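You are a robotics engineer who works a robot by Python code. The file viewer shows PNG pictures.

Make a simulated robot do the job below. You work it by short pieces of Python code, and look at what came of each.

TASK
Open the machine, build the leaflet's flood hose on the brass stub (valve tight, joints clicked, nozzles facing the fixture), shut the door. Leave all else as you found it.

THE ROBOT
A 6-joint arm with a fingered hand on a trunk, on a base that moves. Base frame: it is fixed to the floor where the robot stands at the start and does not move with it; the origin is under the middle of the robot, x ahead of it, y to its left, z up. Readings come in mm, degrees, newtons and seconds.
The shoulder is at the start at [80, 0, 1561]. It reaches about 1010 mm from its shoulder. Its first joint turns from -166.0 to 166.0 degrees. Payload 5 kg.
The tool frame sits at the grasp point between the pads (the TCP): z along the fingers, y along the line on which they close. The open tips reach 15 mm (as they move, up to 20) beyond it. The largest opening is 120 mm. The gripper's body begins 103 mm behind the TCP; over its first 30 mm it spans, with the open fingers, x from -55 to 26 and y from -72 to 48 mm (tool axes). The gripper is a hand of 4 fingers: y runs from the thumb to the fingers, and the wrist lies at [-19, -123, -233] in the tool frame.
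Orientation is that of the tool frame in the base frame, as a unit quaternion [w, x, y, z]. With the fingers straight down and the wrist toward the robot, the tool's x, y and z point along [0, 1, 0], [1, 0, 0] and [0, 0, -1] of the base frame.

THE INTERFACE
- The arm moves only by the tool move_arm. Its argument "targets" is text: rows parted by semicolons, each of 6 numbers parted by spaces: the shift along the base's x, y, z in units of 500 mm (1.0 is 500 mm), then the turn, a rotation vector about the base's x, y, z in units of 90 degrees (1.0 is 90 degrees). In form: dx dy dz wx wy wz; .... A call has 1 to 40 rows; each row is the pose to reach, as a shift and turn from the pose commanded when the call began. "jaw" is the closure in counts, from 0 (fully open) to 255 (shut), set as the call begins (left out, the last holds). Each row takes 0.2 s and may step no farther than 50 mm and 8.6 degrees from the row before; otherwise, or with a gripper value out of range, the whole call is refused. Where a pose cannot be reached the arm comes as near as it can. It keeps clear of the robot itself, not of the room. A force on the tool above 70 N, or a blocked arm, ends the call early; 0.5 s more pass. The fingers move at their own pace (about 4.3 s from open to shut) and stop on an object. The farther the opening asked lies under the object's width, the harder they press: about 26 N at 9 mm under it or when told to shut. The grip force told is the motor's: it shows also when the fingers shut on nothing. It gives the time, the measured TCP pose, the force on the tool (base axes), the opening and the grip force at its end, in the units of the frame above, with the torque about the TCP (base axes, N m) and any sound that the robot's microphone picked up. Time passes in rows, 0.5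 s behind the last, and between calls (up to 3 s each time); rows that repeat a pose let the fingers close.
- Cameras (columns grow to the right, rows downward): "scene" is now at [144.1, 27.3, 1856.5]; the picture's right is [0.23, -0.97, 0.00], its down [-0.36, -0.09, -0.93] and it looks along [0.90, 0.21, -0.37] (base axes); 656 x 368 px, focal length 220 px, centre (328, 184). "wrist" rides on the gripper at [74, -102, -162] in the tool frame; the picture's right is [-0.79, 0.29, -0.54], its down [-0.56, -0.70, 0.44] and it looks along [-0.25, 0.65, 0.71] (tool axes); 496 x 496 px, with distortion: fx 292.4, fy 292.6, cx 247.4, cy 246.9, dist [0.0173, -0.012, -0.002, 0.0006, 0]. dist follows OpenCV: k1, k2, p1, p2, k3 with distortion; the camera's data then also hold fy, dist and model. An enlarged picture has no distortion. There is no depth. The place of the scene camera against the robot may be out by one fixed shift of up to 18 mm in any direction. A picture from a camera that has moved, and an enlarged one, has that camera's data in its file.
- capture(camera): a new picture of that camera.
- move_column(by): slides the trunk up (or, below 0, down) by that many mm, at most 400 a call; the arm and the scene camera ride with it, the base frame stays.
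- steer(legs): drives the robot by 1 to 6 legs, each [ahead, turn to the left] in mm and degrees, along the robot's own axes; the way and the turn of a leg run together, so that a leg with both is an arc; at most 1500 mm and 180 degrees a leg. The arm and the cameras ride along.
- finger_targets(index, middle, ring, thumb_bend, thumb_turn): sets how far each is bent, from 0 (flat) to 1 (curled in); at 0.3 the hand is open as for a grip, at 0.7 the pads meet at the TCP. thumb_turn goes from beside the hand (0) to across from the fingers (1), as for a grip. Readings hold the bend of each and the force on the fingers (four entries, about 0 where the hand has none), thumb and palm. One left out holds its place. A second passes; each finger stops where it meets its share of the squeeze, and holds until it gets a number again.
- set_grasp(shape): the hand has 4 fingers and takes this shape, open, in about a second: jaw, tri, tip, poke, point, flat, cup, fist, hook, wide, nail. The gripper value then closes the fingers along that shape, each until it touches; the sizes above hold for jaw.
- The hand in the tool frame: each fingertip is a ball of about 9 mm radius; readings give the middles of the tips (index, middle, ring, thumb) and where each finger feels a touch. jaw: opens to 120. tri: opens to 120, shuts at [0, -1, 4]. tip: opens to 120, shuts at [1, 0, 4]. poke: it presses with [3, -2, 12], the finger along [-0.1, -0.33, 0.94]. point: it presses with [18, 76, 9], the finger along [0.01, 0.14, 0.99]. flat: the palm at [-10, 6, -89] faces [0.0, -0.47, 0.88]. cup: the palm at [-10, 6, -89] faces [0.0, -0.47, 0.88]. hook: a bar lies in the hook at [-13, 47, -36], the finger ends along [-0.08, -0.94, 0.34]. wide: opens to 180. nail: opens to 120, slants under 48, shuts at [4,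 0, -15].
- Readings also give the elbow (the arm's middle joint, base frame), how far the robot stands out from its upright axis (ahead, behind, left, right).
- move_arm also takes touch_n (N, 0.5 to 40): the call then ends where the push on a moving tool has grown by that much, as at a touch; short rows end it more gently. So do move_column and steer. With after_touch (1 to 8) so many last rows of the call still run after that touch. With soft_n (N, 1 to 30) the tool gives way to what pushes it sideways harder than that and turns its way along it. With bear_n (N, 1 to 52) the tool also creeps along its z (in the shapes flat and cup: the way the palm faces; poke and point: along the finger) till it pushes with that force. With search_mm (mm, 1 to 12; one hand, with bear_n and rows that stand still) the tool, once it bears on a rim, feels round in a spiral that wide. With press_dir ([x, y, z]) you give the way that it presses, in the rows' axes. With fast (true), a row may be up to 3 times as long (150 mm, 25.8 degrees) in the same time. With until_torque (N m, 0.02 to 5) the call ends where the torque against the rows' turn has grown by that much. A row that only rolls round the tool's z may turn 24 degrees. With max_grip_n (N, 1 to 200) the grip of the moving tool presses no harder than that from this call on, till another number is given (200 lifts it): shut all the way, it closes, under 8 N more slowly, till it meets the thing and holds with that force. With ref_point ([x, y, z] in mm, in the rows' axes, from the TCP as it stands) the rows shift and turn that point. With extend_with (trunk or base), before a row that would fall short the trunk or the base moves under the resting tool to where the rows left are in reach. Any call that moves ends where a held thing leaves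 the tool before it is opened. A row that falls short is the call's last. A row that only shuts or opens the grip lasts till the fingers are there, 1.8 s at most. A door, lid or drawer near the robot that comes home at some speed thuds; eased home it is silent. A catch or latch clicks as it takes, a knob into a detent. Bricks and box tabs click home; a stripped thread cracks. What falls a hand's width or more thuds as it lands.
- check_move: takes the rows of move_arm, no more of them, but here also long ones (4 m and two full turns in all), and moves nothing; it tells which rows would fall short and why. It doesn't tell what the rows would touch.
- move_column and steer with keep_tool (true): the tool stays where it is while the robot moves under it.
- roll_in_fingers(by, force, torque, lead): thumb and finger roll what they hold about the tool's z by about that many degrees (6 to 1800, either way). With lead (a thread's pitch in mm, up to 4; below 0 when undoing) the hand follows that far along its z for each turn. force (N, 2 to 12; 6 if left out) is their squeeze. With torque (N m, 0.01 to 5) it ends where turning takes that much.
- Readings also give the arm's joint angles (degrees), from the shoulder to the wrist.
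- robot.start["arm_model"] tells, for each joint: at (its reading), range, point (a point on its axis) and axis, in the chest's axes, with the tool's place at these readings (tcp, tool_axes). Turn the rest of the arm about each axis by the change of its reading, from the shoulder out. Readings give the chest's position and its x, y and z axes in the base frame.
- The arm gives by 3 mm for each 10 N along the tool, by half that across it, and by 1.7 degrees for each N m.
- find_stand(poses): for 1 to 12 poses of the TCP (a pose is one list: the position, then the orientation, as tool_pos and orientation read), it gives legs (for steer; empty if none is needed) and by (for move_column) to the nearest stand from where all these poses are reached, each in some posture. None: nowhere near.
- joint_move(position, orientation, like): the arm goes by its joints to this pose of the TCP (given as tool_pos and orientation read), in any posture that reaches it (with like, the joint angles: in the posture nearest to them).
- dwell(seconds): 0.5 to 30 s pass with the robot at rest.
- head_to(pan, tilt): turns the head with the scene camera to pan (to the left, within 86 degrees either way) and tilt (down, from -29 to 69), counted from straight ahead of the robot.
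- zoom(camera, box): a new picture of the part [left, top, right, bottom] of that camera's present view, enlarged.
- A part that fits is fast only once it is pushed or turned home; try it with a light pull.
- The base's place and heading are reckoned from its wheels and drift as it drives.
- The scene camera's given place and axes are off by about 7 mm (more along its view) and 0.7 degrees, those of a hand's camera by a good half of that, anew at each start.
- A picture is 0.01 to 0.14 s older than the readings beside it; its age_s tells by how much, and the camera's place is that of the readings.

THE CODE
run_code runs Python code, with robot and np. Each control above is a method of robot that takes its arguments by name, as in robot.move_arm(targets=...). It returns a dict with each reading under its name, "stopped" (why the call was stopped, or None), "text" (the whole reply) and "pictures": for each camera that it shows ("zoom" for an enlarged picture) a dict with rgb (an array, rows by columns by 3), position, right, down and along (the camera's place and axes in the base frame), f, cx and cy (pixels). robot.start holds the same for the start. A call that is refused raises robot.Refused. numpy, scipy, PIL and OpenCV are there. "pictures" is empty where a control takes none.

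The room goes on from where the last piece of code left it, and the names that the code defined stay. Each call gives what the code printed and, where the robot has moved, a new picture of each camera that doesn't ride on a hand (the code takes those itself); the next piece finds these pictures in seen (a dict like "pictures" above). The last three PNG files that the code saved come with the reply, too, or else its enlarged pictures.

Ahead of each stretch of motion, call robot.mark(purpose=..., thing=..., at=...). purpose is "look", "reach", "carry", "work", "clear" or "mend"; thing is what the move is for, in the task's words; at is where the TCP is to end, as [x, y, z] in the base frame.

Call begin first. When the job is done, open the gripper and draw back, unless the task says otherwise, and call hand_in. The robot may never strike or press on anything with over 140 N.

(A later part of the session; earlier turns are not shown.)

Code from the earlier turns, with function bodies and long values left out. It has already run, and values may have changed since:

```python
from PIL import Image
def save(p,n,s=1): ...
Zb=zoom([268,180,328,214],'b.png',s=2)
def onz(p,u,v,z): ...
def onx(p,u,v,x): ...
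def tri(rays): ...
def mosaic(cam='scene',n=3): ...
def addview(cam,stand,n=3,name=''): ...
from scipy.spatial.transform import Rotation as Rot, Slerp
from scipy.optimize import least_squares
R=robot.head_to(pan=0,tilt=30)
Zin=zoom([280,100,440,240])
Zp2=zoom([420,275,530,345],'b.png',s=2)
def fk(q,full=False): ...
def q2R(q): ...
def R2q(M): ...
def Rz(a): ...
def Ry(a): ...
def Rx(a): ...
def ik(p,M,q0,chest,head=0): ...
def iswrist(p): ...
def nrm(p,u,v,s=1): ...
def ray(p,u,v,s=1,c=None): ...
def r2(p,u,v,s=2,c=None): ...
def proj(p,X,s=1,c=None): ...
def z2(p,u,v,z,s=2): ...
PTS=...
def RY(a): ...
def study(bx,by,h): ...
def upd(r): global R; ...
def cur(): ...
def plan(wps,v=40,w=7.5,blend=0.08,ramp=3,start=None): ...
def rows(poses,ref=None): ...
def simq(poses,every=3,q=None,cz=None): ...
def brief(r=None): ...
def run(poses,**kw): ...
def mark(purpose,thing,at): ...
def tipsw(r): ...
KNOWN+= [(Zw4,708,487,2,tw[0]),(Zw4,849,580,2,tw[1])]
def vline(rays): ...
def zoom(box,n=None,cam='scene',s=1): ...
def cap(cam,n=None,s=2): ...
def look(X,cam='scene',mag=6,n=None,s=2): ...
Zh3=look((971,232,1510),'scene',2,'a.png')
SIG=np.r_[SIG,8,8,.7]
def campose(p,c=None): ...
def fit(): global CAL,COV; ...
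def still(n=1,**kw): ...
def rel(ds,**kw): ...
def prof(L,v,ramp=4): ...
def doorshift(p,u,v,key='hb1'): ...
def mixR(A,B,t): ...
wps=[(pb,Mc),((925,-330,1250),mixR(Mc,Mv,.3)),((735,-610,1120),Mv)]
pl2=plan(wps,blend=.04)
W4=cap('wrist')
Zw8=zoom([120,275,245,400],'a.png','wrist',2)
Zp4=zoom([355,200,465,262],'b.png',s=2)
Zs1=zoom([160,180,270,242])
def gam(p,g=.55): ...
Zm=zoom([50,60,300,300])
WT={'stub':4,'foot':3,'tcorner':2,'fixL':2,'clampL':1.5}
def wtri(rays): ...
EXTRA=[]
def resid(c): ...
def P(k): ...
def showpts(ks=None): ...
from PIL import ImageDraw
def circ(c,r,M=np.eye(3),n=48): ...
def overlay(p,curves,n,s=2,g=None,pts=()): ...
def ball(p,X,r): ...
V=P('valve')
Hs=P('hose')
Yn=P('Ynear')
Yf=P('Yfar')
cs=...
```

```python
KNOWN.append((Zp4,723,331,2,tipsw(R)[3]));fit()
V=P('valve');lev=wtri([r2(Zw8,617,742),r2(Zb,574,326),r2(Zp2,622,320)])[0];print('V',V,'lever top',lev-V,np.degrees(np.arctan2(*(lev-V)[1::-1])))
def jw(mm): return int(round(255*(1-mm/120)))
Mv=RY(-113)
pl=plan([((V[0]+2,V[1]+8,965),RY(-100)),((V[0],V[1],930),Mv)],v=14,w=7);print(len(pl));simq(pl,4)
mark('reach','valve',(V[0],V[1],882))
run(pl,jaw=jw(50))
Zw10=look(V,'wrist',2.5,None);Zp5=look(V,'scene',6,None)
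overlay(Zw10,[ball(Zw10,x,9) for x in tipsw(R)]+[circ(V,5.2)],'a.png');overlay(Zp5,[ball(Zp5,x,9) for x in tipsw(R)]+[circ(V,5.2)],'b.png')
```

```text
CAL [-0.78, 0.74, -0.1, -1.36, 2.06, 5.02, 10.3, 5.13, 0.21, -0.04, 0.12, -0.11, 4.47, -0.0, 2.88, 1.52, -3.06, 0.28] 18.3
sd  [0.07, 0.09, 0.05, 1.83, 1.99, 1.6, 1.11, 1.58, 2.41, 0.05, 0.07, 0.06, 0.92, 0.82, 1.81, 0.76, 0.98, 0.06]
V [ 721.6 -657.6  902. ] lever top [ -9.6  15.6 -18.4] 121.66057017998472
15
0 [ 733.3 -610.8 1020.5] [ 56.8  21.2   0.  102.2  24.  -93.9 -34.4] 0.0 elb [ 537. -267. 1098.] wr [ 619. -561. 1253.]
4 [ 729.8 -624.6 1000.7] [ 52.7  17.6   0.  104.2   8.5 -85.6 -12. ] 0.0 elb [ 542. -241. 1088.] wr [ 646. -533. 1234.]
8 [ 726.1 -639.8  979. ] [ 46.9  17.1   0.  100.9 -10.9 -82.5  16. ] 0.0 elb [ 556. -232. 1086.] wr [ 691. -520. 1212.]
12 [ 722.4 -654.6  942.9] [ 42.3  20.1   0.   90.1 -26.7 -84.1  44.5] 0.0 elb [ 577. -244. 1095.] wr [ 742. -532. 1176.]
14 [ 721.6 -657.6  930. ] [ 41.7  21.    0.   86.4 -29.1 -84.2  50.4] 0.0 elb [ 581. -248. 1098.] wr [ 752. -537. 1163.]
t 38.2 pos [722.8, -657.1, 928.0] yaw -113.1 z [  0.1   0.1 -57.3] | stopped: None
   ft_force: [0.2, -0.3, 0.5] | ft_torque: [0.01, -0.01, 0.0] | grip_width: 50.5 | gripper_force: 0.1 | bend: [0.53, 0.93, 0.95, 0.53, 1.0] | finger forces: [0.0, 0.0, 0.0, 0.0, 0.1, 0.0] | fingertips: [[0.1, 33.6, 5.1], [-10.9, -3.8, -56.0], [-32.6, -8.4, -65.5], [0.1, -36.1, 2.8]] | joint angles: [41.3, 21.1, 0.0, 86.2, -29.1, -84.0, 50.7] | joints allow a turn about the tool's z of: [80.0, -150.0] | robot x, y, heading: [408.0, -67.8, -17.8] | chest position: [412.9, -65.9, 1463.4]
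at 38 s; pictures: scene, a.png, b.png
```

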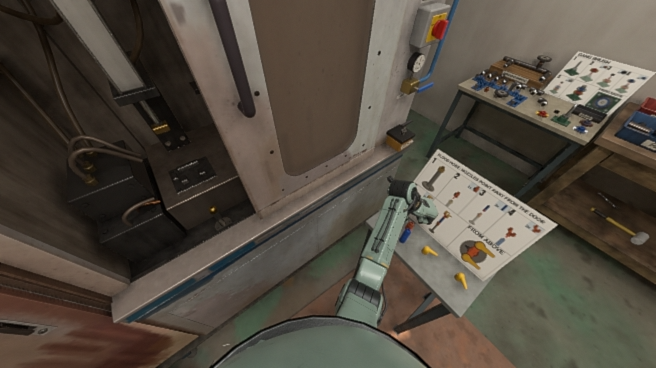

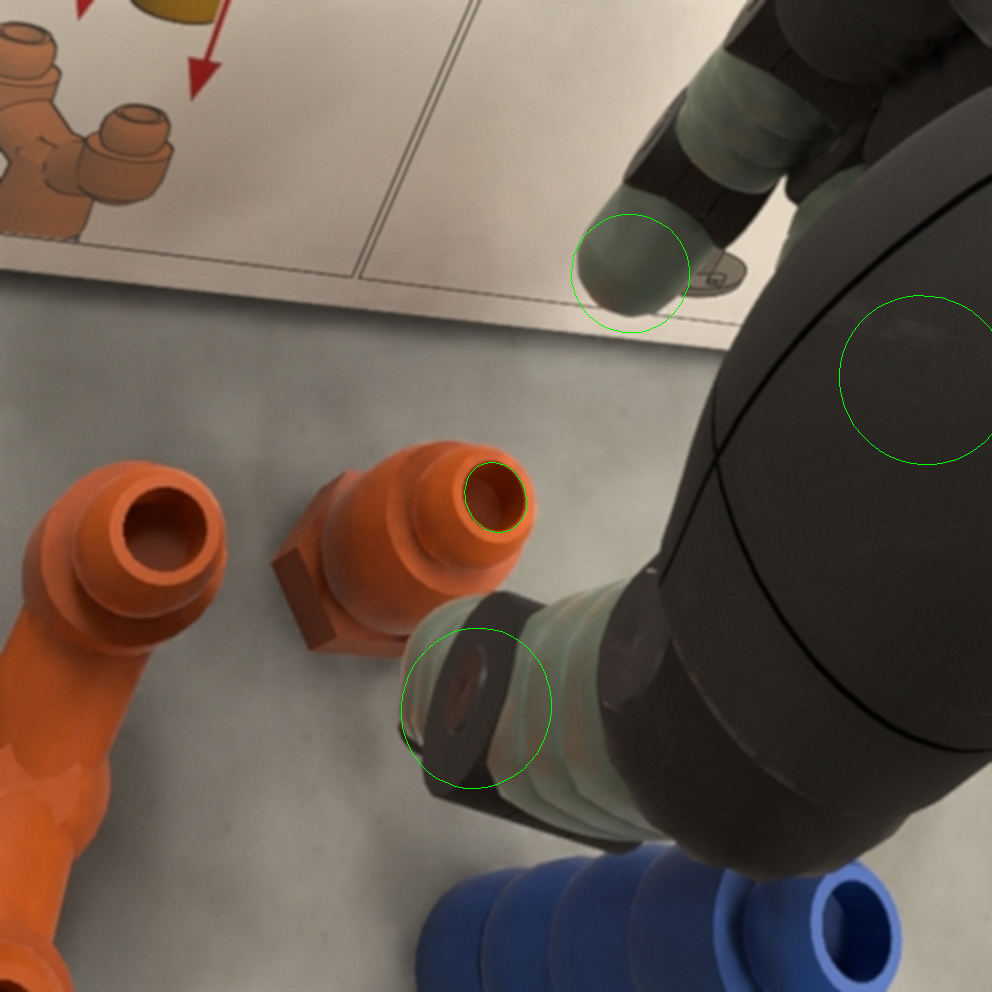

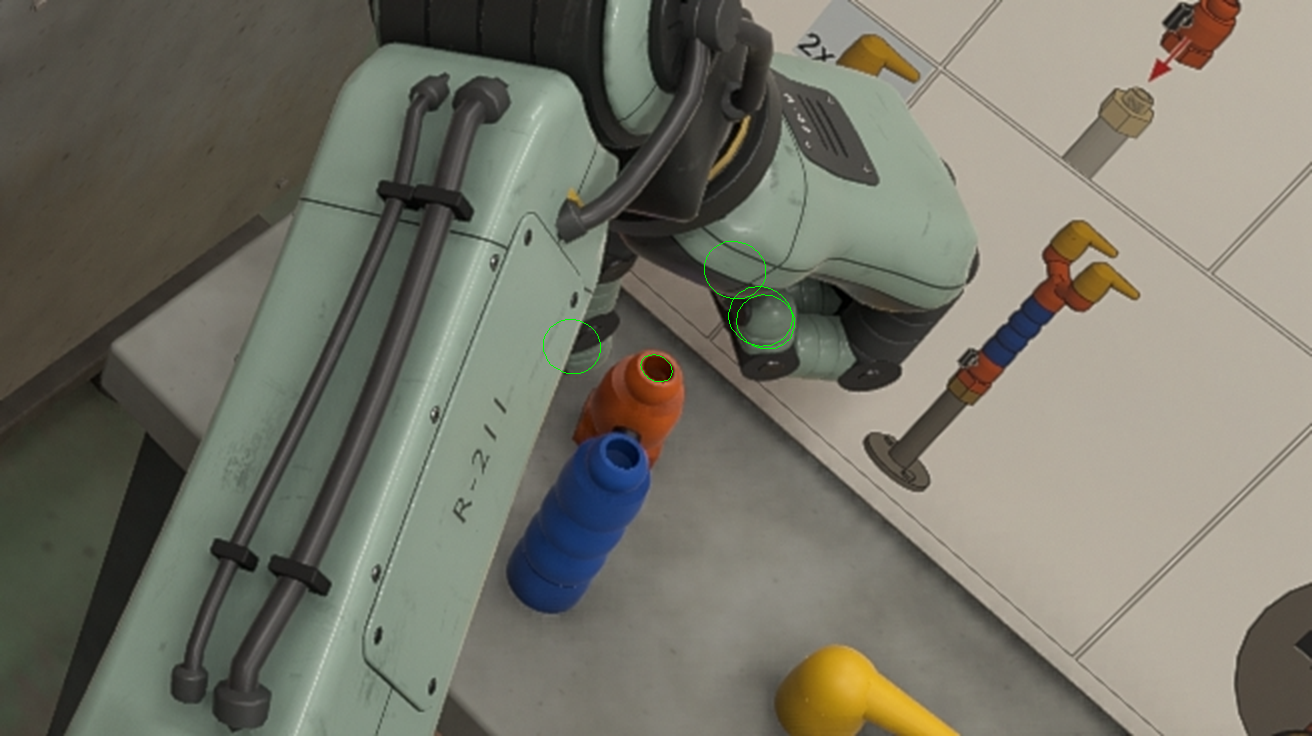

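```python
PTS['valve']+=[(Zw10,496,497,2),(Zp5,659,368,2)];PTS['Yfar']+=[(Zw10,165,530,2)];PTS['hose']+=[(Zw10,857,931,2),(Zp5,621,453,2)]
Zn=zoom([395,232,505,294],'c.png',s=2)
def ident(p,X): 
    return q2R(p['R']['orientation']).T@(X-np.array(p['R']['tool_pos']))
fit();V=P('valve');print(V)
tg=np.array([V[0],V[1],V[2]-19.5])+Mv[:,1]*1.0
run(plan([(tg,Mv)],v=12),jaw=jw(46))
Zw11=look(V,'wrist',2.5,None)
overlay(Zw11,[ball(Zw11,x,9) for x in tipsw(R)[[0,3]]]+[circ(V,5.2)],'a.png');print(ident(Zw11,V))
```

```text
CAL [-0.79, 0.73, -0.11, -1.26, 1.92, 5.09, 10.06, 5.07, 0.24, -0.03, 0.09, -0.1, 4.8, 0.1, 2.43, 1.54, -2.92, 0.27] 19.2
sd  [0.06, 0.09, 0.05, 1.82, 1.92, 1.52, 1.03, 1.5, 2.24, 0.05, 0.06, 0.06, 0.78, 0.65, 1.36, 0.66, 0.88, 0.06]
[ 721.4 -657.6  902.2]
t 39.7 pos [720.7, -658.7, 883.0] yaw -113.0 z [  0.    0.2 -57.3] | stopped: None
   ft_force: [0.3, 1.0, -0.7] | ft_torque: [-0.03, -0.01, 0.01] | grip_width: 47.5 | gripper_force: 0.1 | bend: [0.54, 0.93, 0.95, 0.54, 1.0] | finger forces: [0.0, 0.0, 0.1, 0.0, 0.0, 0.1] | fingertips: [[-0.2, 31.9, 4.2], [-12.1, -4.2, -54.3], [-33.1, -9.1, -66.1], [-0.6, -33.3, 3.6]] | joint angles: [41.6, 20.3, 0.0, 79.6, -29.5, -77.5, 54.0] | joints allow a turn about the tool's z of: [70.0, -140.0] | robot x, y, heading: [408.0, -67.8, -17.8] | chest position: [412.8, -65.9, 1463.4]
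[  0.2  -1.4 -19.2]
at 40 s; pictures: scene, c.png, a.png
```

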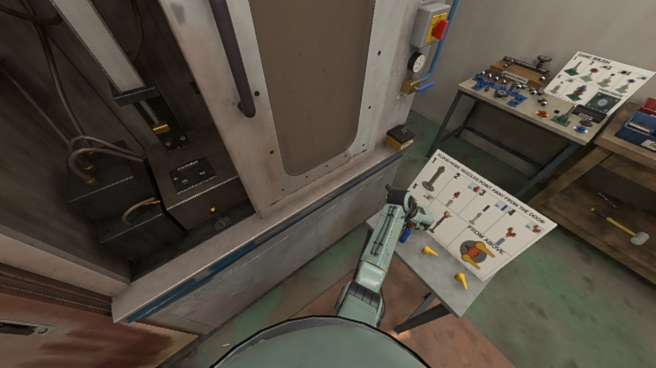

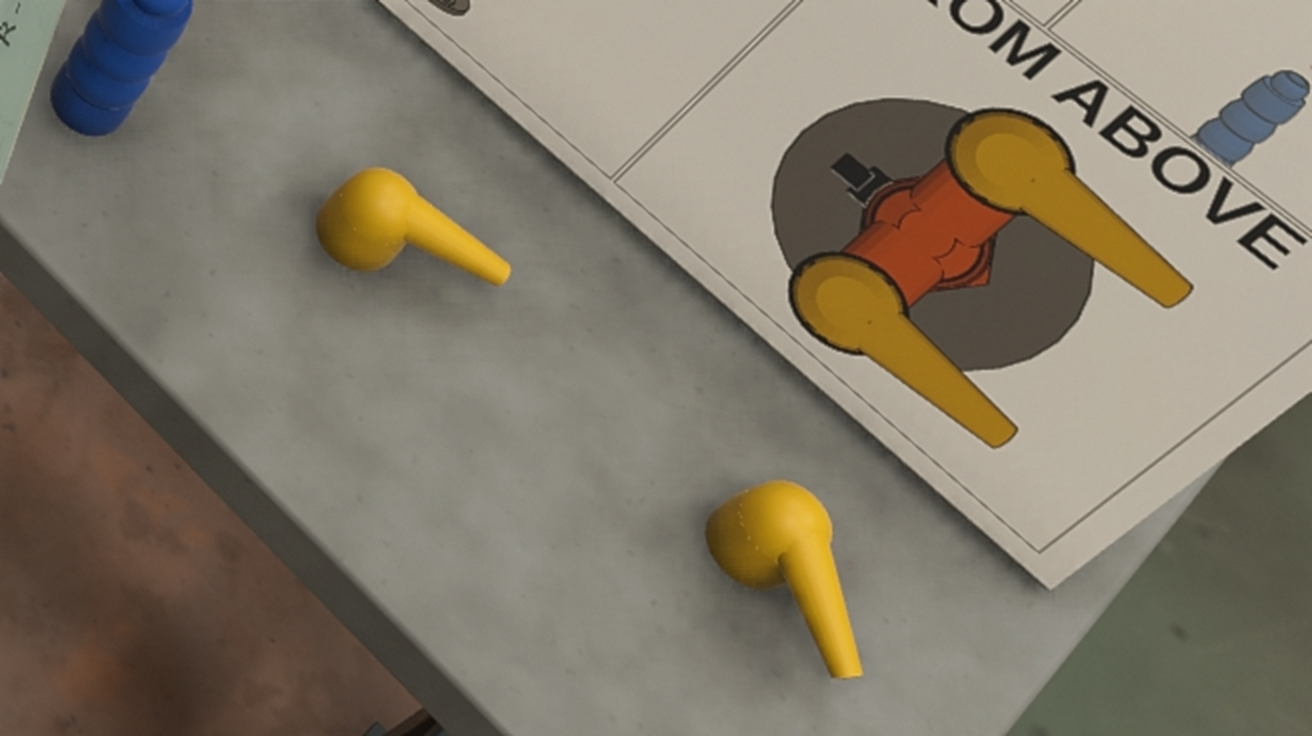

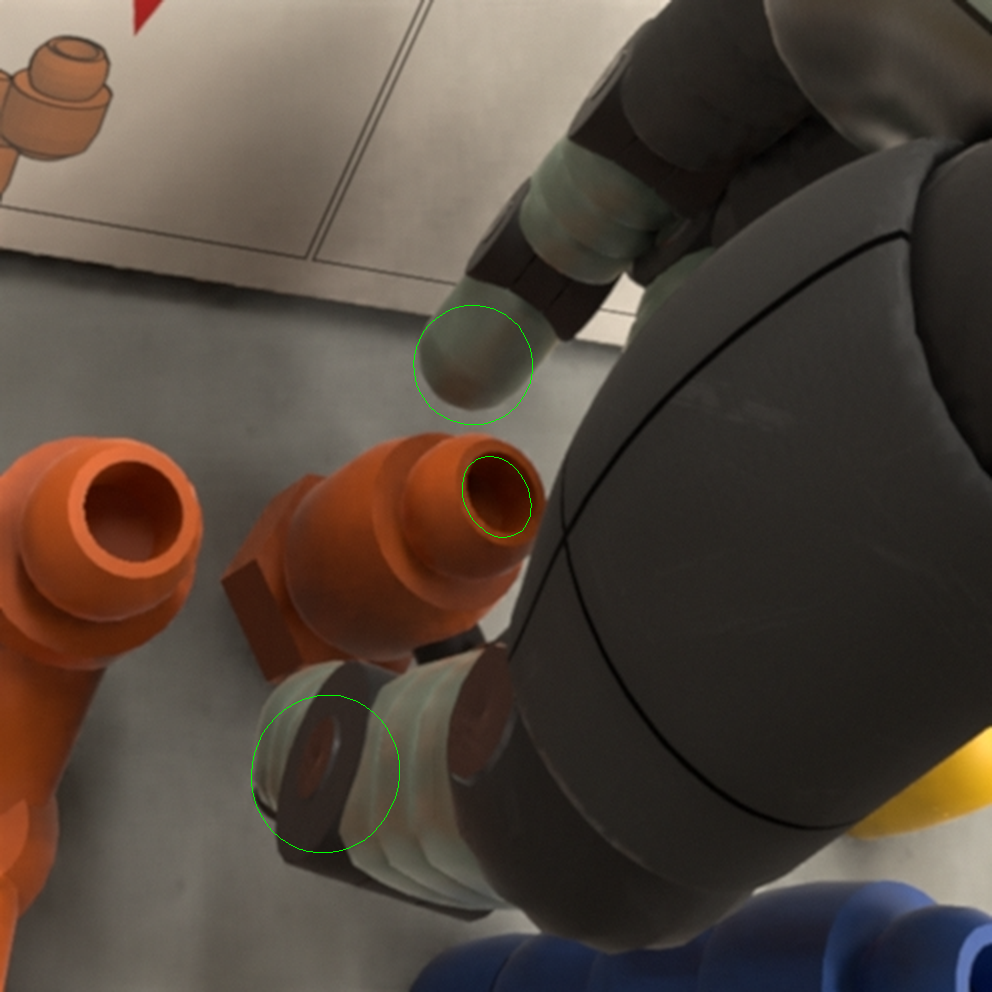

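```python
PTS['valve']+=[(Zw11,498,496,2)];PTS['Yfar']+=[(Zw11,133,512,2)]
still(1,jaw=255,max_grip_n=12)
Zw12=look(V,'wrist',2.5,None);Zp6=look(V,'scene',6,None)
def vmodel(top,M=np.eye(3)):
    z=M[:,2];return [circ(top,5.2,M),circ(top-12*z,12,M),circ(top-50.5*z,14,M)]
overlay(Zw12,vmodel(V),'a.png');overlay(Zp6,vmodel(V),'b.png')
```

```text
t 41.8 pos [720.7, -658.7, 883.4] yaw -113.0 z [  0.1   0.1 -57.3] | stopped: None
   ft_force: [0.4, -0.4, -0.4] | mean force: [0.2, -0.13, 0.1] | ft_torque: [0.01, 0.0, 0.03] | grip_width: 22.4 | gripper_force: 11.8 | bend: [0.63, 0.97, 0.99, 0.62, 1.0] | finger forces: [10.0, 0.0, 0.0, 0.0, 9.9, 0.1] | fingertips: [[0.9, 18.8, 4.6], [-11.4, -4.8, -62.7], [-33.4, -8.2, -71.7], [-0.5, -21.3, 2.9]] | touch: [[0.0, 12.5, 4.9], -, -, [-1.2, -13.4, 3.3]] | joint angles: [41.6, 20.3, 0.0, 79.7, -29.5, -77.5, 54.0] | joints allow a turn about the tool's z of: [70.0, -140.0] | robot x, y, heading: [408.0, -67.8, -17.8] | chest position: [412.8, -65.9, 1463.4]
at 42 s; pictures: scene, a.png, b.png
```

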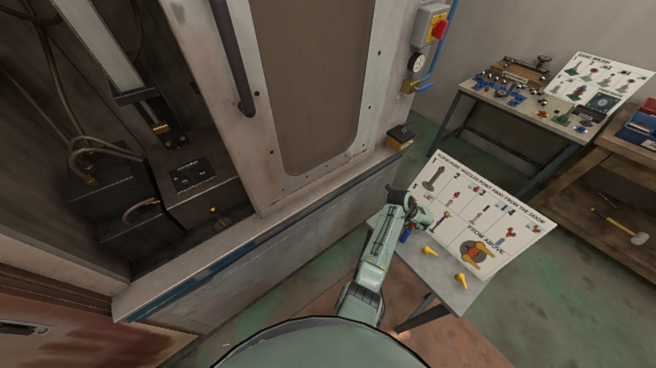

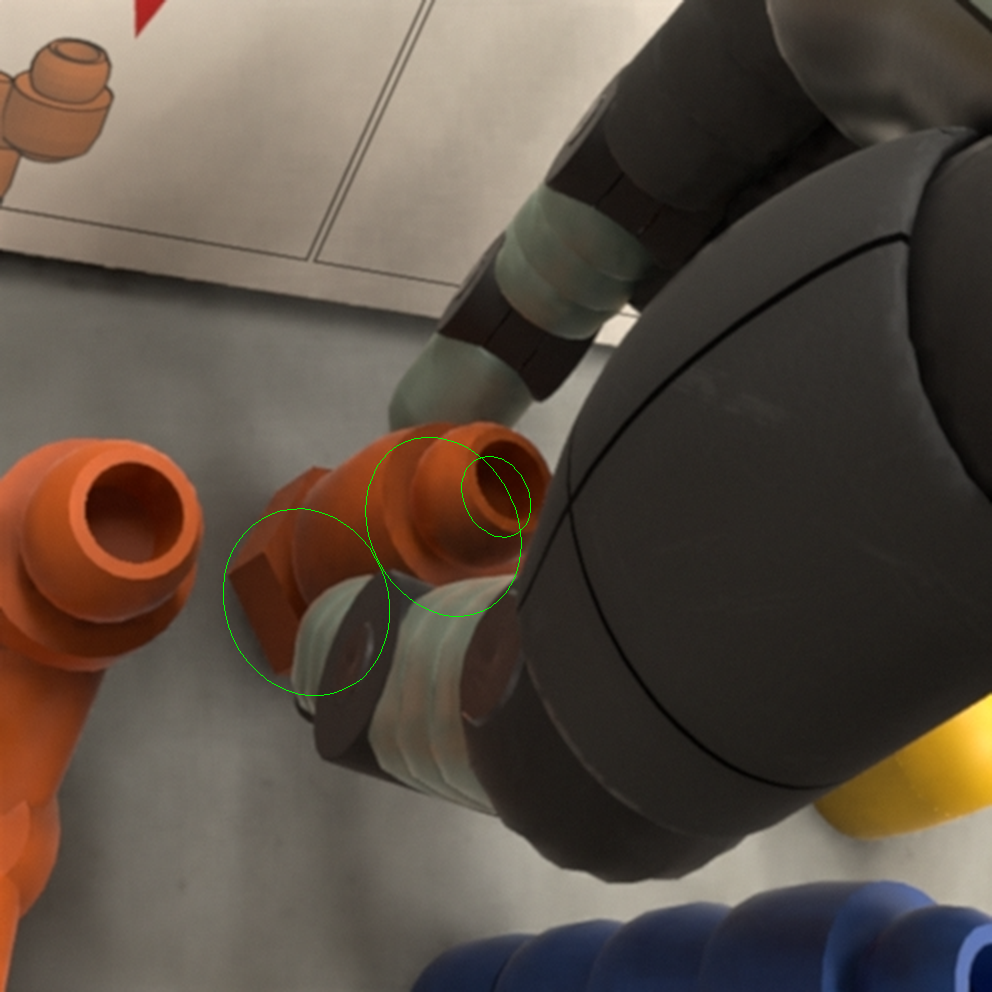

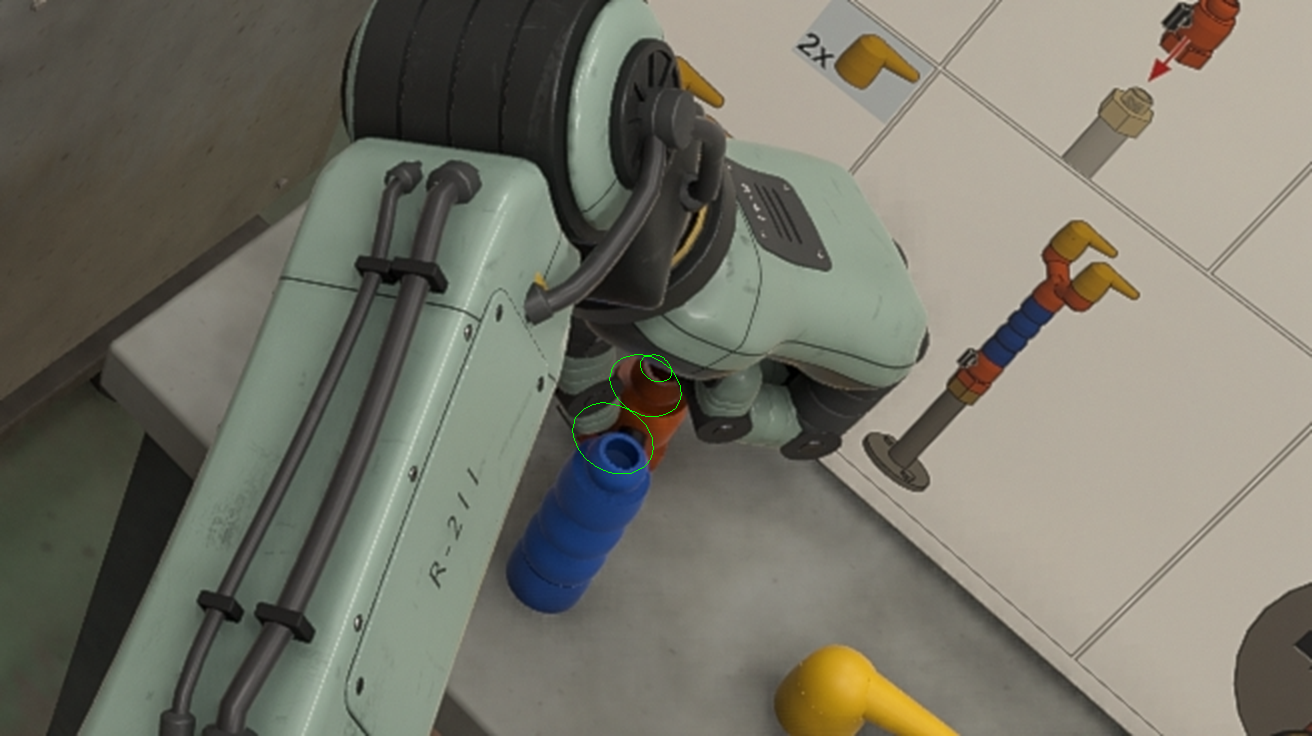

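```python
fit()
o,d=r2(Zs1,611,325);ST=o+d*(1143-o[0])/d[0];print('stub top',ST)
print('door edge',onx(Zs1,1205/2,468/2,1042),'fix',P('fixL'))
p0,M0=cur()
wps=[(p0+[0,0,105],M0),((880,-330,1060),RY(-70)),((960,-20,1070),RY(-40)),((1135,0,1065),RY(-35))]
pl=plan(wps,blend=.04);print(len(pl));simq(pl,2)
print(robot.check_move(targets=rows(pl))['text'])
save(gam(Zm),'a.png',2)
```

```text
CAL [-0.8, 0.73, -0.11, -1.34, 2.06, 5.27, 10.09, 4.93, 0.39, -0.02, 0.12, -0.11, 4.58, 0.38, 2.88, 1.42, -2.97, 0.27] 21.1
sd  [0.06, 0.09, 0.05, 1.82, 1.93, 1.52, 1.03, 1.5, 2.26, 0.04, 0.06, 0.06, 0.77, 0.61, 1.3, 0.65, 0.87, 0.06]
stub top [1143.    -2.3 1002.6]
door edge [1042.  -142.7  933. ] fix [1202.8  131.2 1020.5]
26
0 [ 720.7 -658.6  896.4] [ 41.9  20.4   0.   81.8 -29.2 -79.5  52.8] 0.0 elb [ 579. -244. 1096.] wr [ 750. -538. 1130.]
2 [ 723.7 -652.5  961. ] [ 41.4  21.5   0.   91.2 -28.6 -88.5  47.5] 0.0 elb [ 583. -249. 1099.] wr [ 752. -532. 1194.]
4 [ 751.  -596.1 1001.5] [ 36.5  17.8   0.  104.1 -27.7 -95.6  41.2] 0.0 elb [ 583. -222. 1088.] wr [ 763. -473. 1235.]
6 [ 784.5 -527.2 1017.1] [ 29.5  13.2   0.  113.8 -27.1 -99.4  37.3] 0.0 elb [ 577. -187. 1076.] wr [ 777. -403. 1250.]
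8 [ 817.9 -458.1 1032.1] [  21.3   10.1    0.   121.3  -27.1 -102.9   34.7] 0.0 elb [ 573. -160. 1070.] wr [ 791. -337. 1265.]
10 [ 851.3 -388.9 1047. ] [  12.1    8.5    0.   126.5  -27.7 -106.2   33.1] 0.0 elb [ 574. -140. 1067.] wr [ 806. -273. 1280.]
12 [ 881.1 -317.6 1058.7] [   2.     7.9    0.   129.9  -28.9 -109.1   32.6] 0.0 elb [ 577. -123. 1066.] wr [ 819. -210. 1292.]
14 [ 902.5 -242.6 1062.8] [  -8.9    7.3    0.   131.7  -30.9 -111.2   34. ] 0.0 elb [ 578. -105. 1065.] wr [ 827. -144. 1296.]
16 [ 922.1 -166.9 1065.3] [ -19.8    8.     0.   131.3  -32.8 -112.7   36. ] 0.0 elb [ 583.  -87. 1066.] wr [ 835.  -78. 1298.]
18 [ 942.   -91.3 1067.7] [ -29.8   10.2    0.   128.6  -34.2 -113.4   37.9] 0.0 elb [ 597.  -68. 1070.] wr [ 844.  -15. 1301.]
20 [ 981.6  -26.3 1069. ] [ -36.2   15.4    0.   121.2  -33.5 -111.4   39.1] 0.0 elb [ 627.  -45. 1082.] wr [ 875.   38. 1302.]
22 [1057.3   -8.9 1067.2] [ -34.8   23.6    0.   107.5  -30.4 -105.    39.3] 0.0 elb [ 678.  -33. 1106.] wr [ 948.   50. 1300.]
24 [1122.1   -1.5 1065.4] [-33.3  30.8   0.   94.5 -28.2 -98.6  39.8] 0.0 elb [ 722.  -26. 1134.] wr [1011.   54. 1298.]
25 [1135.    0. 1065.] [-33.   32.3   0.   91.6 -27.8 -97.2  40. ] 0.0 elb [ 730.  -25. 1140.] wr [1023.   55. 1298.]
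every row is in reach
fingertips at the last pose, as now bent (base frame): [[1151.0, -10.0, 1060.0], [1124.0, -6.0, 1128.0], [1109.0, -23.0, 1137.0], [1118.0, 12.0, 1061.0]]
at 42 s; pictures: scene, a.png
```

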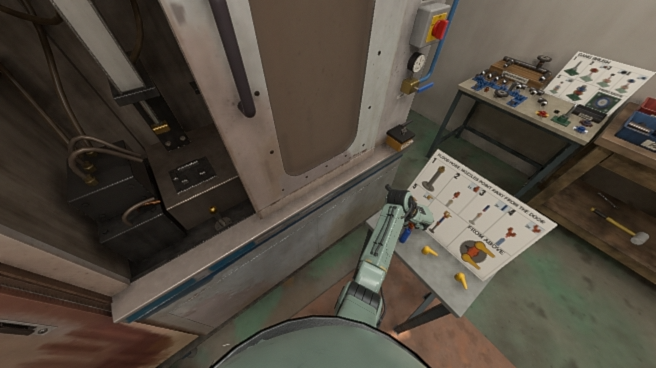

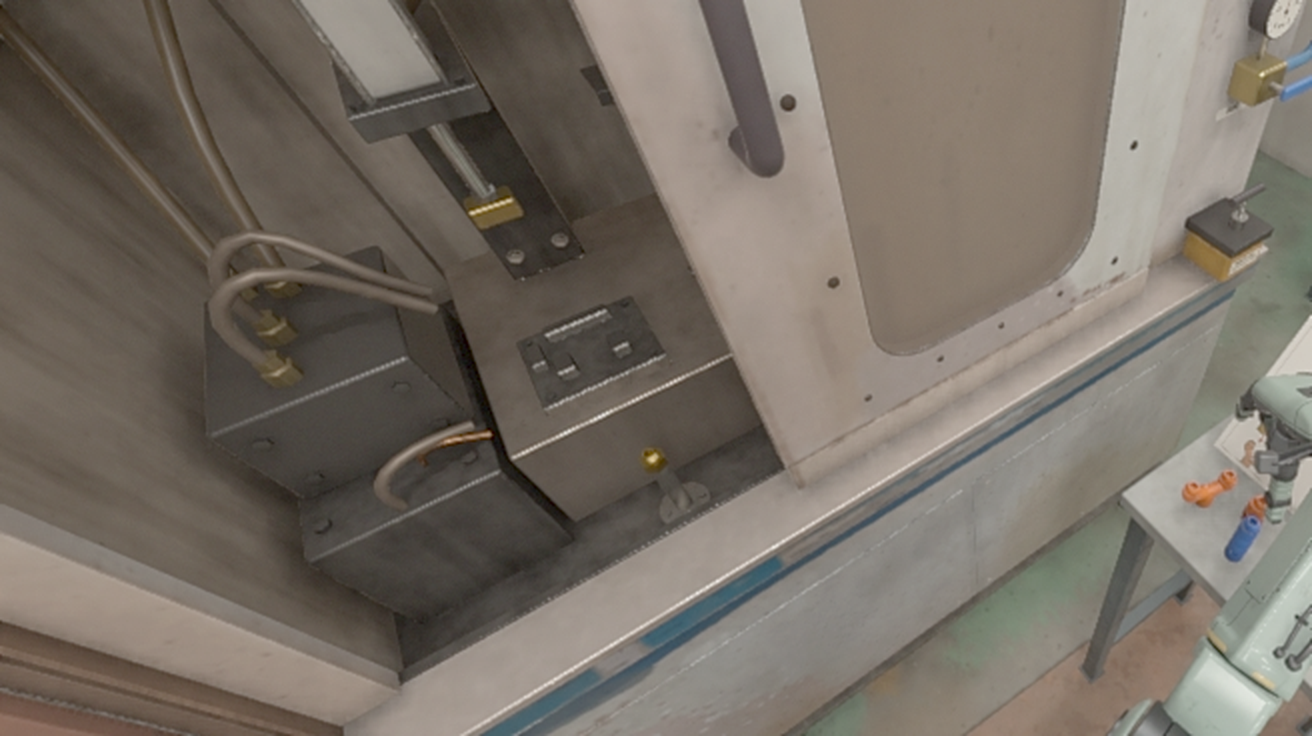

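```python
wps[0]=(p0+[0,0,112],M0)
pl=plan(wps,blend=.035,ramp=4)
mark('carry','valve',(1143,-2,1032))
run(pl)
Zw13=look(ST+[0,0,35],'wrist',2.8,None);Zs2=look(ST+[0,0,30],'scene',6,None)
overlay(Zw13,[circ(ST,6.5)],'a.png',g=.7);overlay(Zs2,[circ(ST,6.5)],'b.png',g=.7)
```

```text
t 47.8 pos [1135.9, -0.4, 1065.7] yaw -34.8 z [  0.3  -0.1 -57.3] | stopped: None
   ft_force: [0.0, 0.0, -0.6] | ft_torque: [0.04, 0.01, -0.01] | grip_width: 22.3 | gripper_force: 12.5 | bend: [0.63, 1.0, 1.0, 0.62, 1.0] | finger forces: [10.0, 0.1, 0.1, 0.1, 9.9, 0.0] | fingertips: [[0.9, 18.8, 4.6], [-10.9, -2.7, -69.5], [-33.2, -4.6, -78.3], [-0.2, -19.8, 2.9]] | touch: [[0.2, 13.3, 5.6], -, -, [-1.8, -13.7, 3.6]] | joint angles: [-33.2, 32.2, 0.0, 91.7, -27.8, -96.9, 39.9] | joints allow a turn about the tool's z of: [50.0, -160.0] | robot x, y, heading: [408.0, -67.8, -17.8] | chest position: [412.9, -65.7, 1463.4]
at 48 s; pictures: scene, a.png, b.png
```

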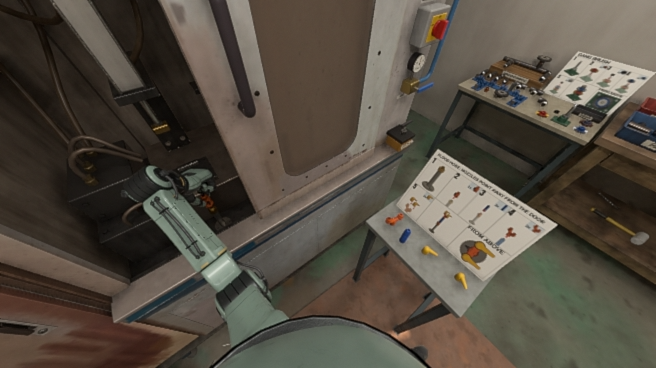

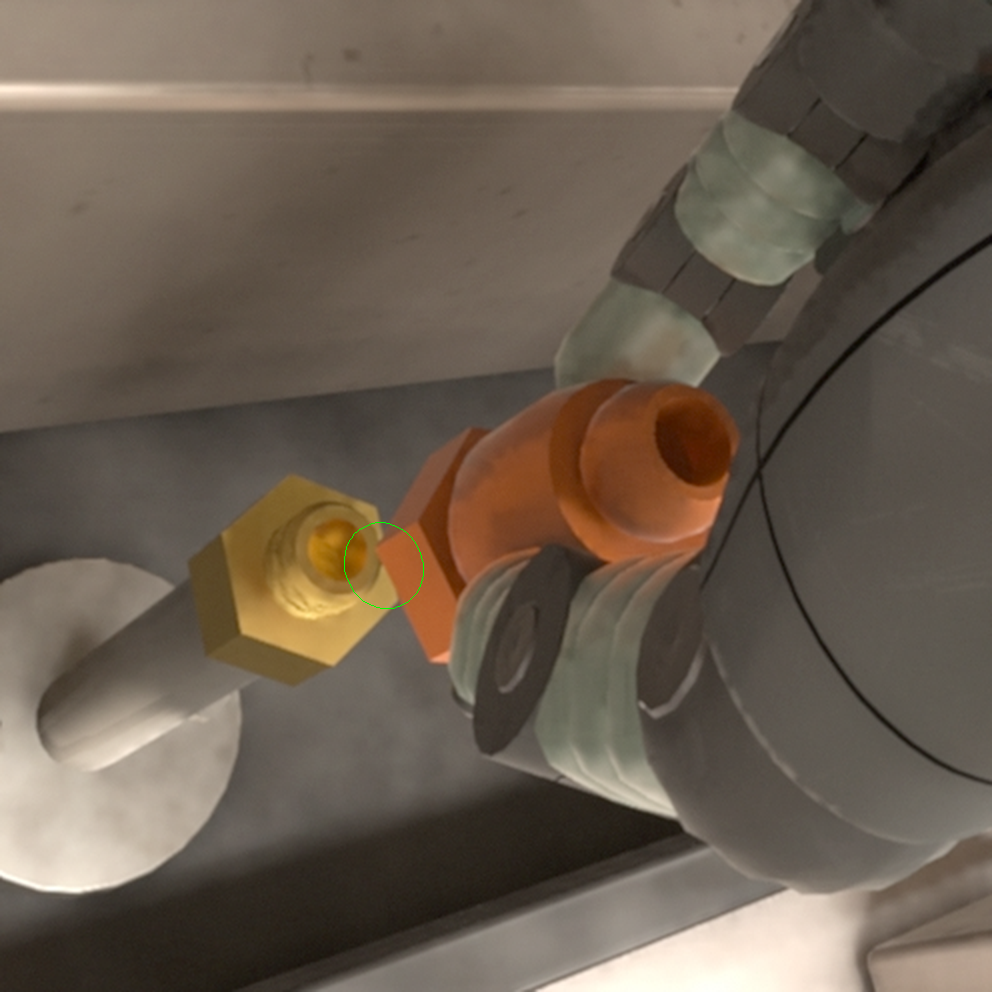

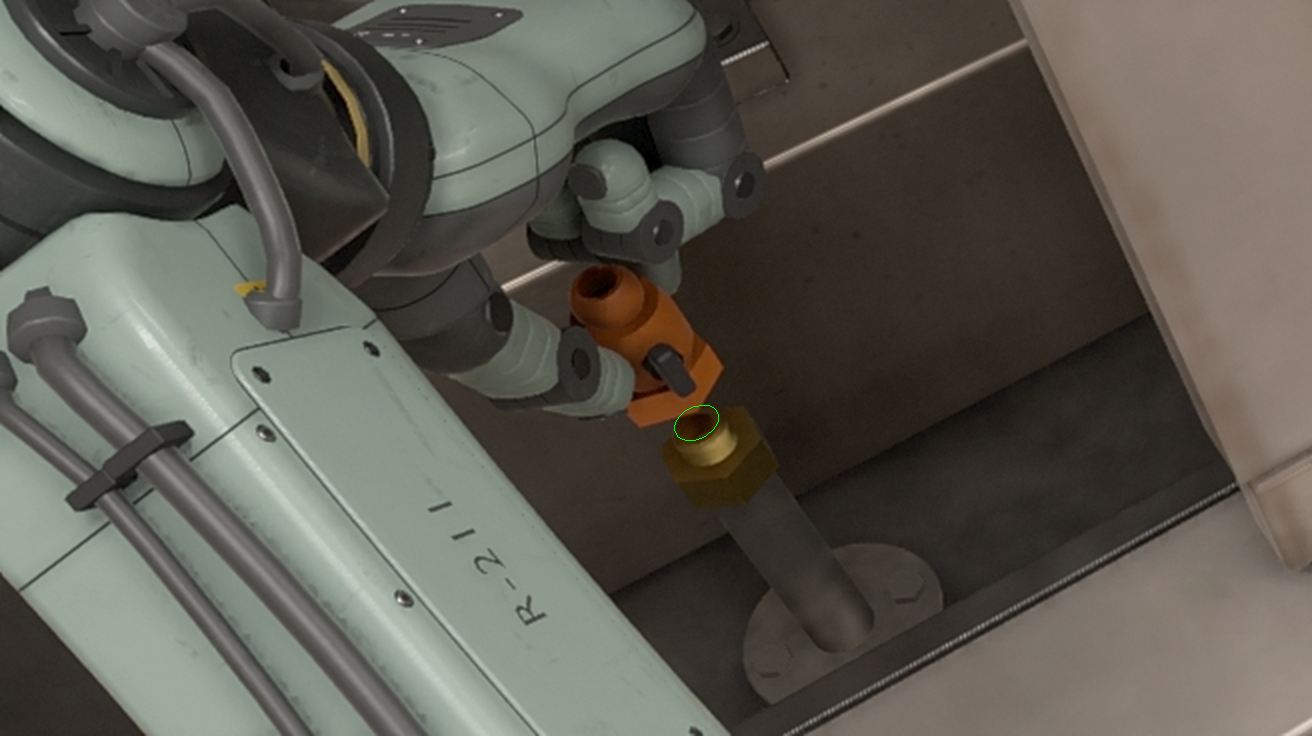

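```python
PTS['stubtop']=[(Zw13,338,550,2),(Zs2,697,423,2),(Zs1,611,325,2)]
PTS['vtop13']=[(Zw13,692,441,2),(Zs2,597,283,2)]
fit();showpts(['stubtop','vtop13','valve'])
ST=P('stubtop');V=P('valve')
def tiltM(a,b): return Rot.from_rotvec(np.radians([a,b,0])).as_matrix()
def hexpts(top,M,ph,Rh,hh,Ht):
    a=np.radians(ph+60*np.arange(6));c=np.c_[Rh*np.cos(a),Rh*np.sin(a),0*a]
    return {'b':top+(c+[0,0,-Ht])@M.T,'t':top+(c+[0,0,-Ht+hh])@M.T,'o':top[None]}
def hres(obs,H):
    out=[]
    for p,u,v,k in obs:
        o,d=r2(p,u,v);e=np.cross(H[k]-o,d);out.append(e[np.argmin(np.linalg.norm(e,axis=1))])
    return np.concatenate(out)
ob=[(Zw11,222,579,'b'),(Zw11,254,561,'t'),(Zw11,270,679,'b'),(Zw11,308,474,'t'),(Zw10,272,564,'b'),(Zw10,297,547,'t'),(Zw10,310,650,'b'),(Zw10,340,637,'t'),(Zw10,345,471,'t'),(Zb,585,401,'b'),(Zb,642,383,'b'),(Zp2,642,377,'b'),(Zw8,531,641,'b'),(Zw8,627,809,'b'),(Zw11,498,496,'o'),(Zw10,496,497,'o'),(Zw8,782,631,'o'),(Zb,578,228,'o'),(Zp2,659,271,'o')]
s=least_squares(lambda x:hres(ob,hexpts(x[4:7],np.eye(3),*x[:4])),np.r_[121,16,12,50.5,V]);print(s.x,np.abs(s.fun).max());VD=s.x[1:4]
ob=[(Zw13,692,441,'o'),(Zs2,597,283,'o'),(Zw13,377,546,'b'),(Zw13,406,533,'t'),(Zw13,430,660,'b'),(Zw13,472,428,'t'),(Zs2,637,427,'b'),(Zs2,701,413,'b'),(Zs2,723,368,'b'),(Zs2,708,345,'t')]
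s=least_squares(lambda x:hres(ob,hexpts(x[:3],tiltM(x[3],x[4]),x[5],*VD)),np.r_[P('vtop13'),0,0,200]);print(s.x,np.abs(s.fun).max())
vt=s.x[:3];vM=tiltM(*s.x[3:5]);vb=vt-vM[:,2]*VD[2];print('bottom',vb,'in tool',ident(Zw13,vb),ident(Zw13,vt),'stub',ST)
```

```text
CAL [-0.82, 0.65, -0.18, -2.07, 2.29, 6.38, 8.9, 3.53, 1.6, -0.03, 0.08, -0.13, 5.04, 0.08, 2.48, 1.81, -2.42, 0.21] 23.6
sd  [0.06, 0.08, 0.04, 1.82, 1.95, 1.46, 0.86, 1.36, 2.22, 0.04, 0.06, 0.06, 0.7, 0.57, 1.24, 0.63, 0.83, 0.05]
stubtop [1148.2    0.4  994.4] [0.3, 0.8, 0.9]
vtop13 [1136.5   -3.1 1081.4] [0.0, 0.1]
valve [ 721.3 -657.5  902.5] [0.7, 0.6, 0.3, 0.4, 0.2, 0.6, 0.0]
[ 119.1   15.7   11.5   49.2  721.  -657.5  902.3] 1.10013327311556
[1136.7   -3.3 1080.4    1.     1.   199.6] 1.3985847028088614
bottom [1135.9   -2.4 1031.2] in tool [-1.7  0.9 34.5] [ -1.8   2.4 -14.7] stub [1148.2    0.4  994.4]
at 48 s; pictures: none, as the robot has not moved
```

```python
def sray(p,u,v,sh):
    o,d=r2(p,u,v);return (o if iswrist(p) else o+sh),d
def hres2(obs,H,sh):
    out=[]
    for p,u,v,k in obs:
        o,d=sray(p,u,v,sh);e=np.cross(np.atleast_2d(H[k])-o,d);out.append(e[np.argmin(np.linalg.norm(e,axis=1))]/(0.25 if iswrist(p) else .4))
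    return np.concatenate(out)
def Wonly(obs): return [o for o in obs if iswrist(o[0])]
obT=[(Zw11,222,579,'b'),(Zw11,254,561,'t'),(Zw11,270,679,'b'),(Zw11,308,474,'t'),(Zw10,272,564,'b'),(Zw10,297,547,'t'),(Zw10,310,650,'b'),(Zw10,340,637,'t'),(Zw10,345,471,'t'),(Zw8,531,641,'b'),(Zw8,627,809,'b'),(Zw11,498,496,'o'),(Zw10,496,497,'o'),(Zw8,782,631,'o')]
s=least_squares(lambda x:hres(obT,hexpts(x[4:7],np.eye(3),*x[:4])),np.r_[121,16,12,50.5,V]);print(s.x,np.abs(s.fun).max());VD=s.x[1:4]
obS=[(Zw13,338,550,'o'),(Zs2,697,423,'o'),(Zw13,292,475,'t'),(Zw13,219,535,'t'),(Zw13,240,633,'t'),(Zw13,333,666,'t'),(Zw13,378,505,'t'),(Zs2,743,407,'t'),(Zs2,762,437,'t'),(Zs2,730,476,'t'),(Zs2,680,483,'t'),(Zs2,662,451,'t')]
def f(x,useprior=1):
    sh=x[6:9];H=hexpts(x[:3],tiltM(x[3],x[4]),x[5],*VD)
    HS=hexpts(x[9:12],np.eye(3),x[12],x[13],0,x[14])
    return np.r_[hres2(ob,H,sh),hres2(obS,HS,sh),sh/2,useprior*(ident(Zw13,x[:3])[2]+19)/1]
for up in (0,1):
    s=least_squares(f,np.r_[vt,0,0,200,0,0,0,ST,4,15,9],args=(up,));x=s.x;print(x,s.cost)
    vt=x[:3];vM=tiltM(*x[3:5]);vb=vt-vM[:,2]*VD[2];ST=x[9:12]
    print('in tool',ident(Zw13,vb),ident(Zw13,vt),'stub',ST,'delta',ST-vb)
```

```text
[ 119.8   15.7   10.7   48.3  721.4 -657.4  902.7] 0.7166807102238977
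[1135.1    0.6 1085.8    0.4    0.9  198.9    2.9    4.4    1.1 1146.6    3.3 1000.6    5.6   15.3   10.9] 45.14275197851801
in tool [ 0.2 -2.2 28.1] [  0.4  -1.1 -20.1] stub [1146.6    3.3 1000.6] delta [ 12.2   2.3 -36.9]
[1135.3    0.2 1085.2    0.6    0.9  198.9    2.7    4.     0.9 1146.8    2.9 1000.     5.7   15.3   10.9] 45.41376062556125
in tool [ 0.  -1.9 28.8] [  0.1  -0.7 -19.5] stub [1146.8    2.9 1000. ] delta [ 12.2   2.3 -37. ]
at 48 s; pictures: none, as the robot has not moved
```

```python
SH=x[6:9].copy();STD=x[12:15].copy()
p0,M0=cur();VB_T=ident(Zw13,vb);VM_T=M0.T@vM;VPH=x[5]
M1=tiltM(-.5,-.8)@M0;p1=ST+[0,0,4]-M1@VB_T
run(plan([(p1+[0,0,16],M1),(p1,M1)],v=8,ramp=2))
Zw14=look(ST+[0,0,20],'wrist',2.8,None);Zs3=look(ST+[0,0,20],'scene',6,None)
def vcurves(r,sh=0):
    p,M=np.array(r['tool_pos']),q2R(r['orientation']);b=p+M@VB_T+sh;A=M@VM_T;t=b+A[:,2]*VD[2];H=hexpts(t,A,VPH,*VD)
    return [circ(t,5.2,A),np.r_[H['b'],H['b'][:1]]]
def scurves(sh=0):
    H=hexpts(ST+sh,np.eye(3),STD[0],STD[1],0,STD[2]);return [circ(ST+sh,6.5),np.r_[H['b'],H['b'][:1]]]
overlay(Zw14,vcurves(R)+scurves(),'a.png',g=.7);overlay(Zs3,vcurves(R,-SH)+scurves(-SH),'b.png',g=.7)
```

```text
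t 49.3 pos [1146.5, 3.2, 1031.4] yaw -34.7 z [  0.9  -0.7 -57.3] | stopped: None
   ft_force: [0.7, 0.9, 0.3] | ft_torque: [0.02, 0.0, 0.02] | grip_width: 22.3 | gripper_force: 11.9 | bend: [0.63, 1.0, 1.0, 0.62, 1.0] | finger forces: [9.9, 0.0, 0.0, 0.1, 9.8, 0.1] | fingertips: [[0.9, 18.8, 4.6], [-10.9, -2.7, -69.5], [-33.2, -4.6, -78.3], [-0.2, -19.8, 2.9]] | touch: [[0.3, 13.2, 4.7], -, -, [-1.0, -13.0, 3.6]] | joint angles: [-33.4, 31.3, 0.0, 86.8, -28.3, -91.2, 42.7] | joints allow a turn about the tool's z of: [80.0, -150.0] | robot x, y, heading: [408.0, -67.8, -17.8] | chest position: [413.1, -65.5, 1463.4]
at 49 s; pictures: scene, a.png, b.png
```

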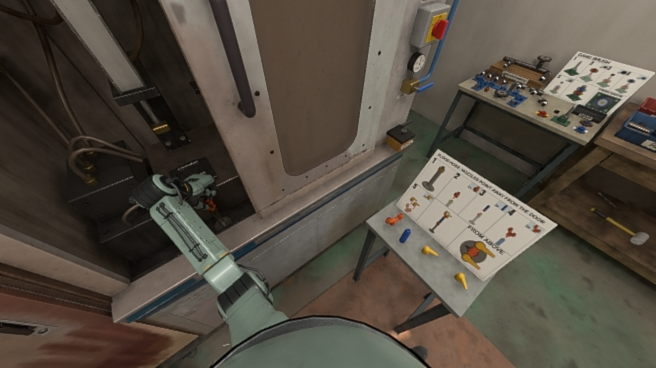

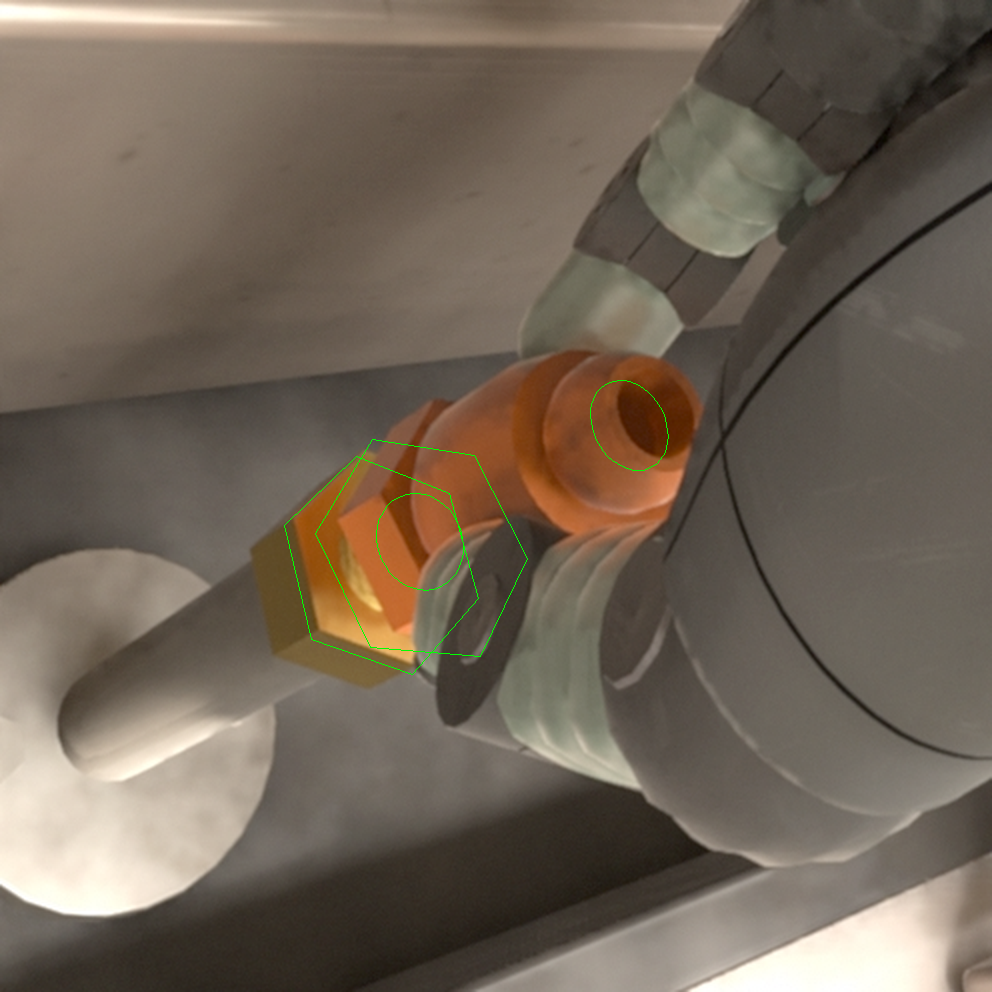

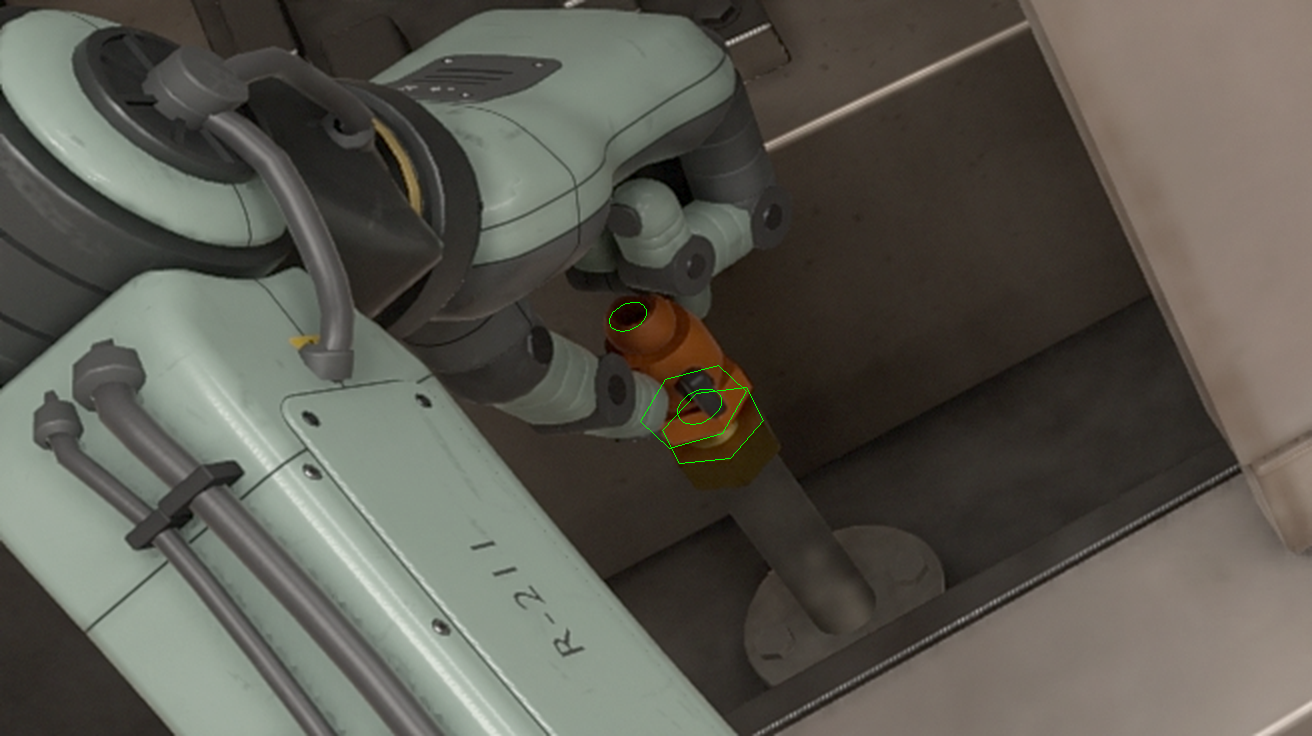

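```python
for nm in ['Zw8','Zw10','Zw11','Zw12','Zw13','Zw14']:
    p=globals()[nm];M=q2R(p['R']['orientation'])
    print(nm,ident(p,p['position']),np.round(M.T@p['along']*100,1),np.round(M.T@p['right']*100,1),p['f'],p['cx'],p['cy'],p['age_s'])
r=robot.capture(camera='wrist');print(r.keys())
print(nrm(Zw13,692,441,2)*100,nrm(Zw14,656,412,2)*100,nrm(Zw12,510,483,2)*100,nrm(Zw11,498,496,2)*100)
for i in range(4):
    p=cap('wrist');print(p['position'],p['along']*100)
```

```text
Zw8 [  72.8 -101.3 -161.5] [-25.3  65.3  71.4] [-79.   28.7 -54.2] 1162.0 505.4 -111.8 0.029
Zw10 [  74.  -101.5 -161.9] [-25.2  65.3  71.4] [-78.9  28.9 -54.2] 732.0 308.9 68.7 0.023
Zw11 [  73.1 -101.3 -162. ] [-25.1  65.5  71.3] [-78.9  28.8 -54.2] 732.3 233.2 110.5 0.049
Zw12 [  73.3 -101.2 -161.9] [-25.2  65.4  71.3] [-78.8  28.9 -54.3] 732.0 234.1 110.1 0.039
Zw13 [  73.6 -102.3 -161.5] [-25.2  65.2  71.5] [-78.8  29.  -54.3] 819.7 322.9 75.8 0.028
Zw14 [  71.7  -99.8 -162. ] [-25.3  65.3  71.4] [-79.   28.6 -54.2] 819.7 304.3 61.6 0.037
dict_keys(['stopped', 'text', 'taken', 'pictures'])
[ 2.7 17.3 98.4] [ 2.8 17.3 98.4] [ 2.8 17.6 98.4] [ 2.1 18.4 98.3]
[1102.8  121.  1191.3] [ 40.3 -58.9 -70. ]
[1102.8  121.  1191.3] [ 40.3 -58.9 -70. ]
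[1102.8  121.  1191.3] [ 40.3 -58.9 -70. ]
[1102.8  121.  1191.3] [ 40.3 -58.9 -70. ]
at 49 s; pictures: none, as the robot has not moved
```

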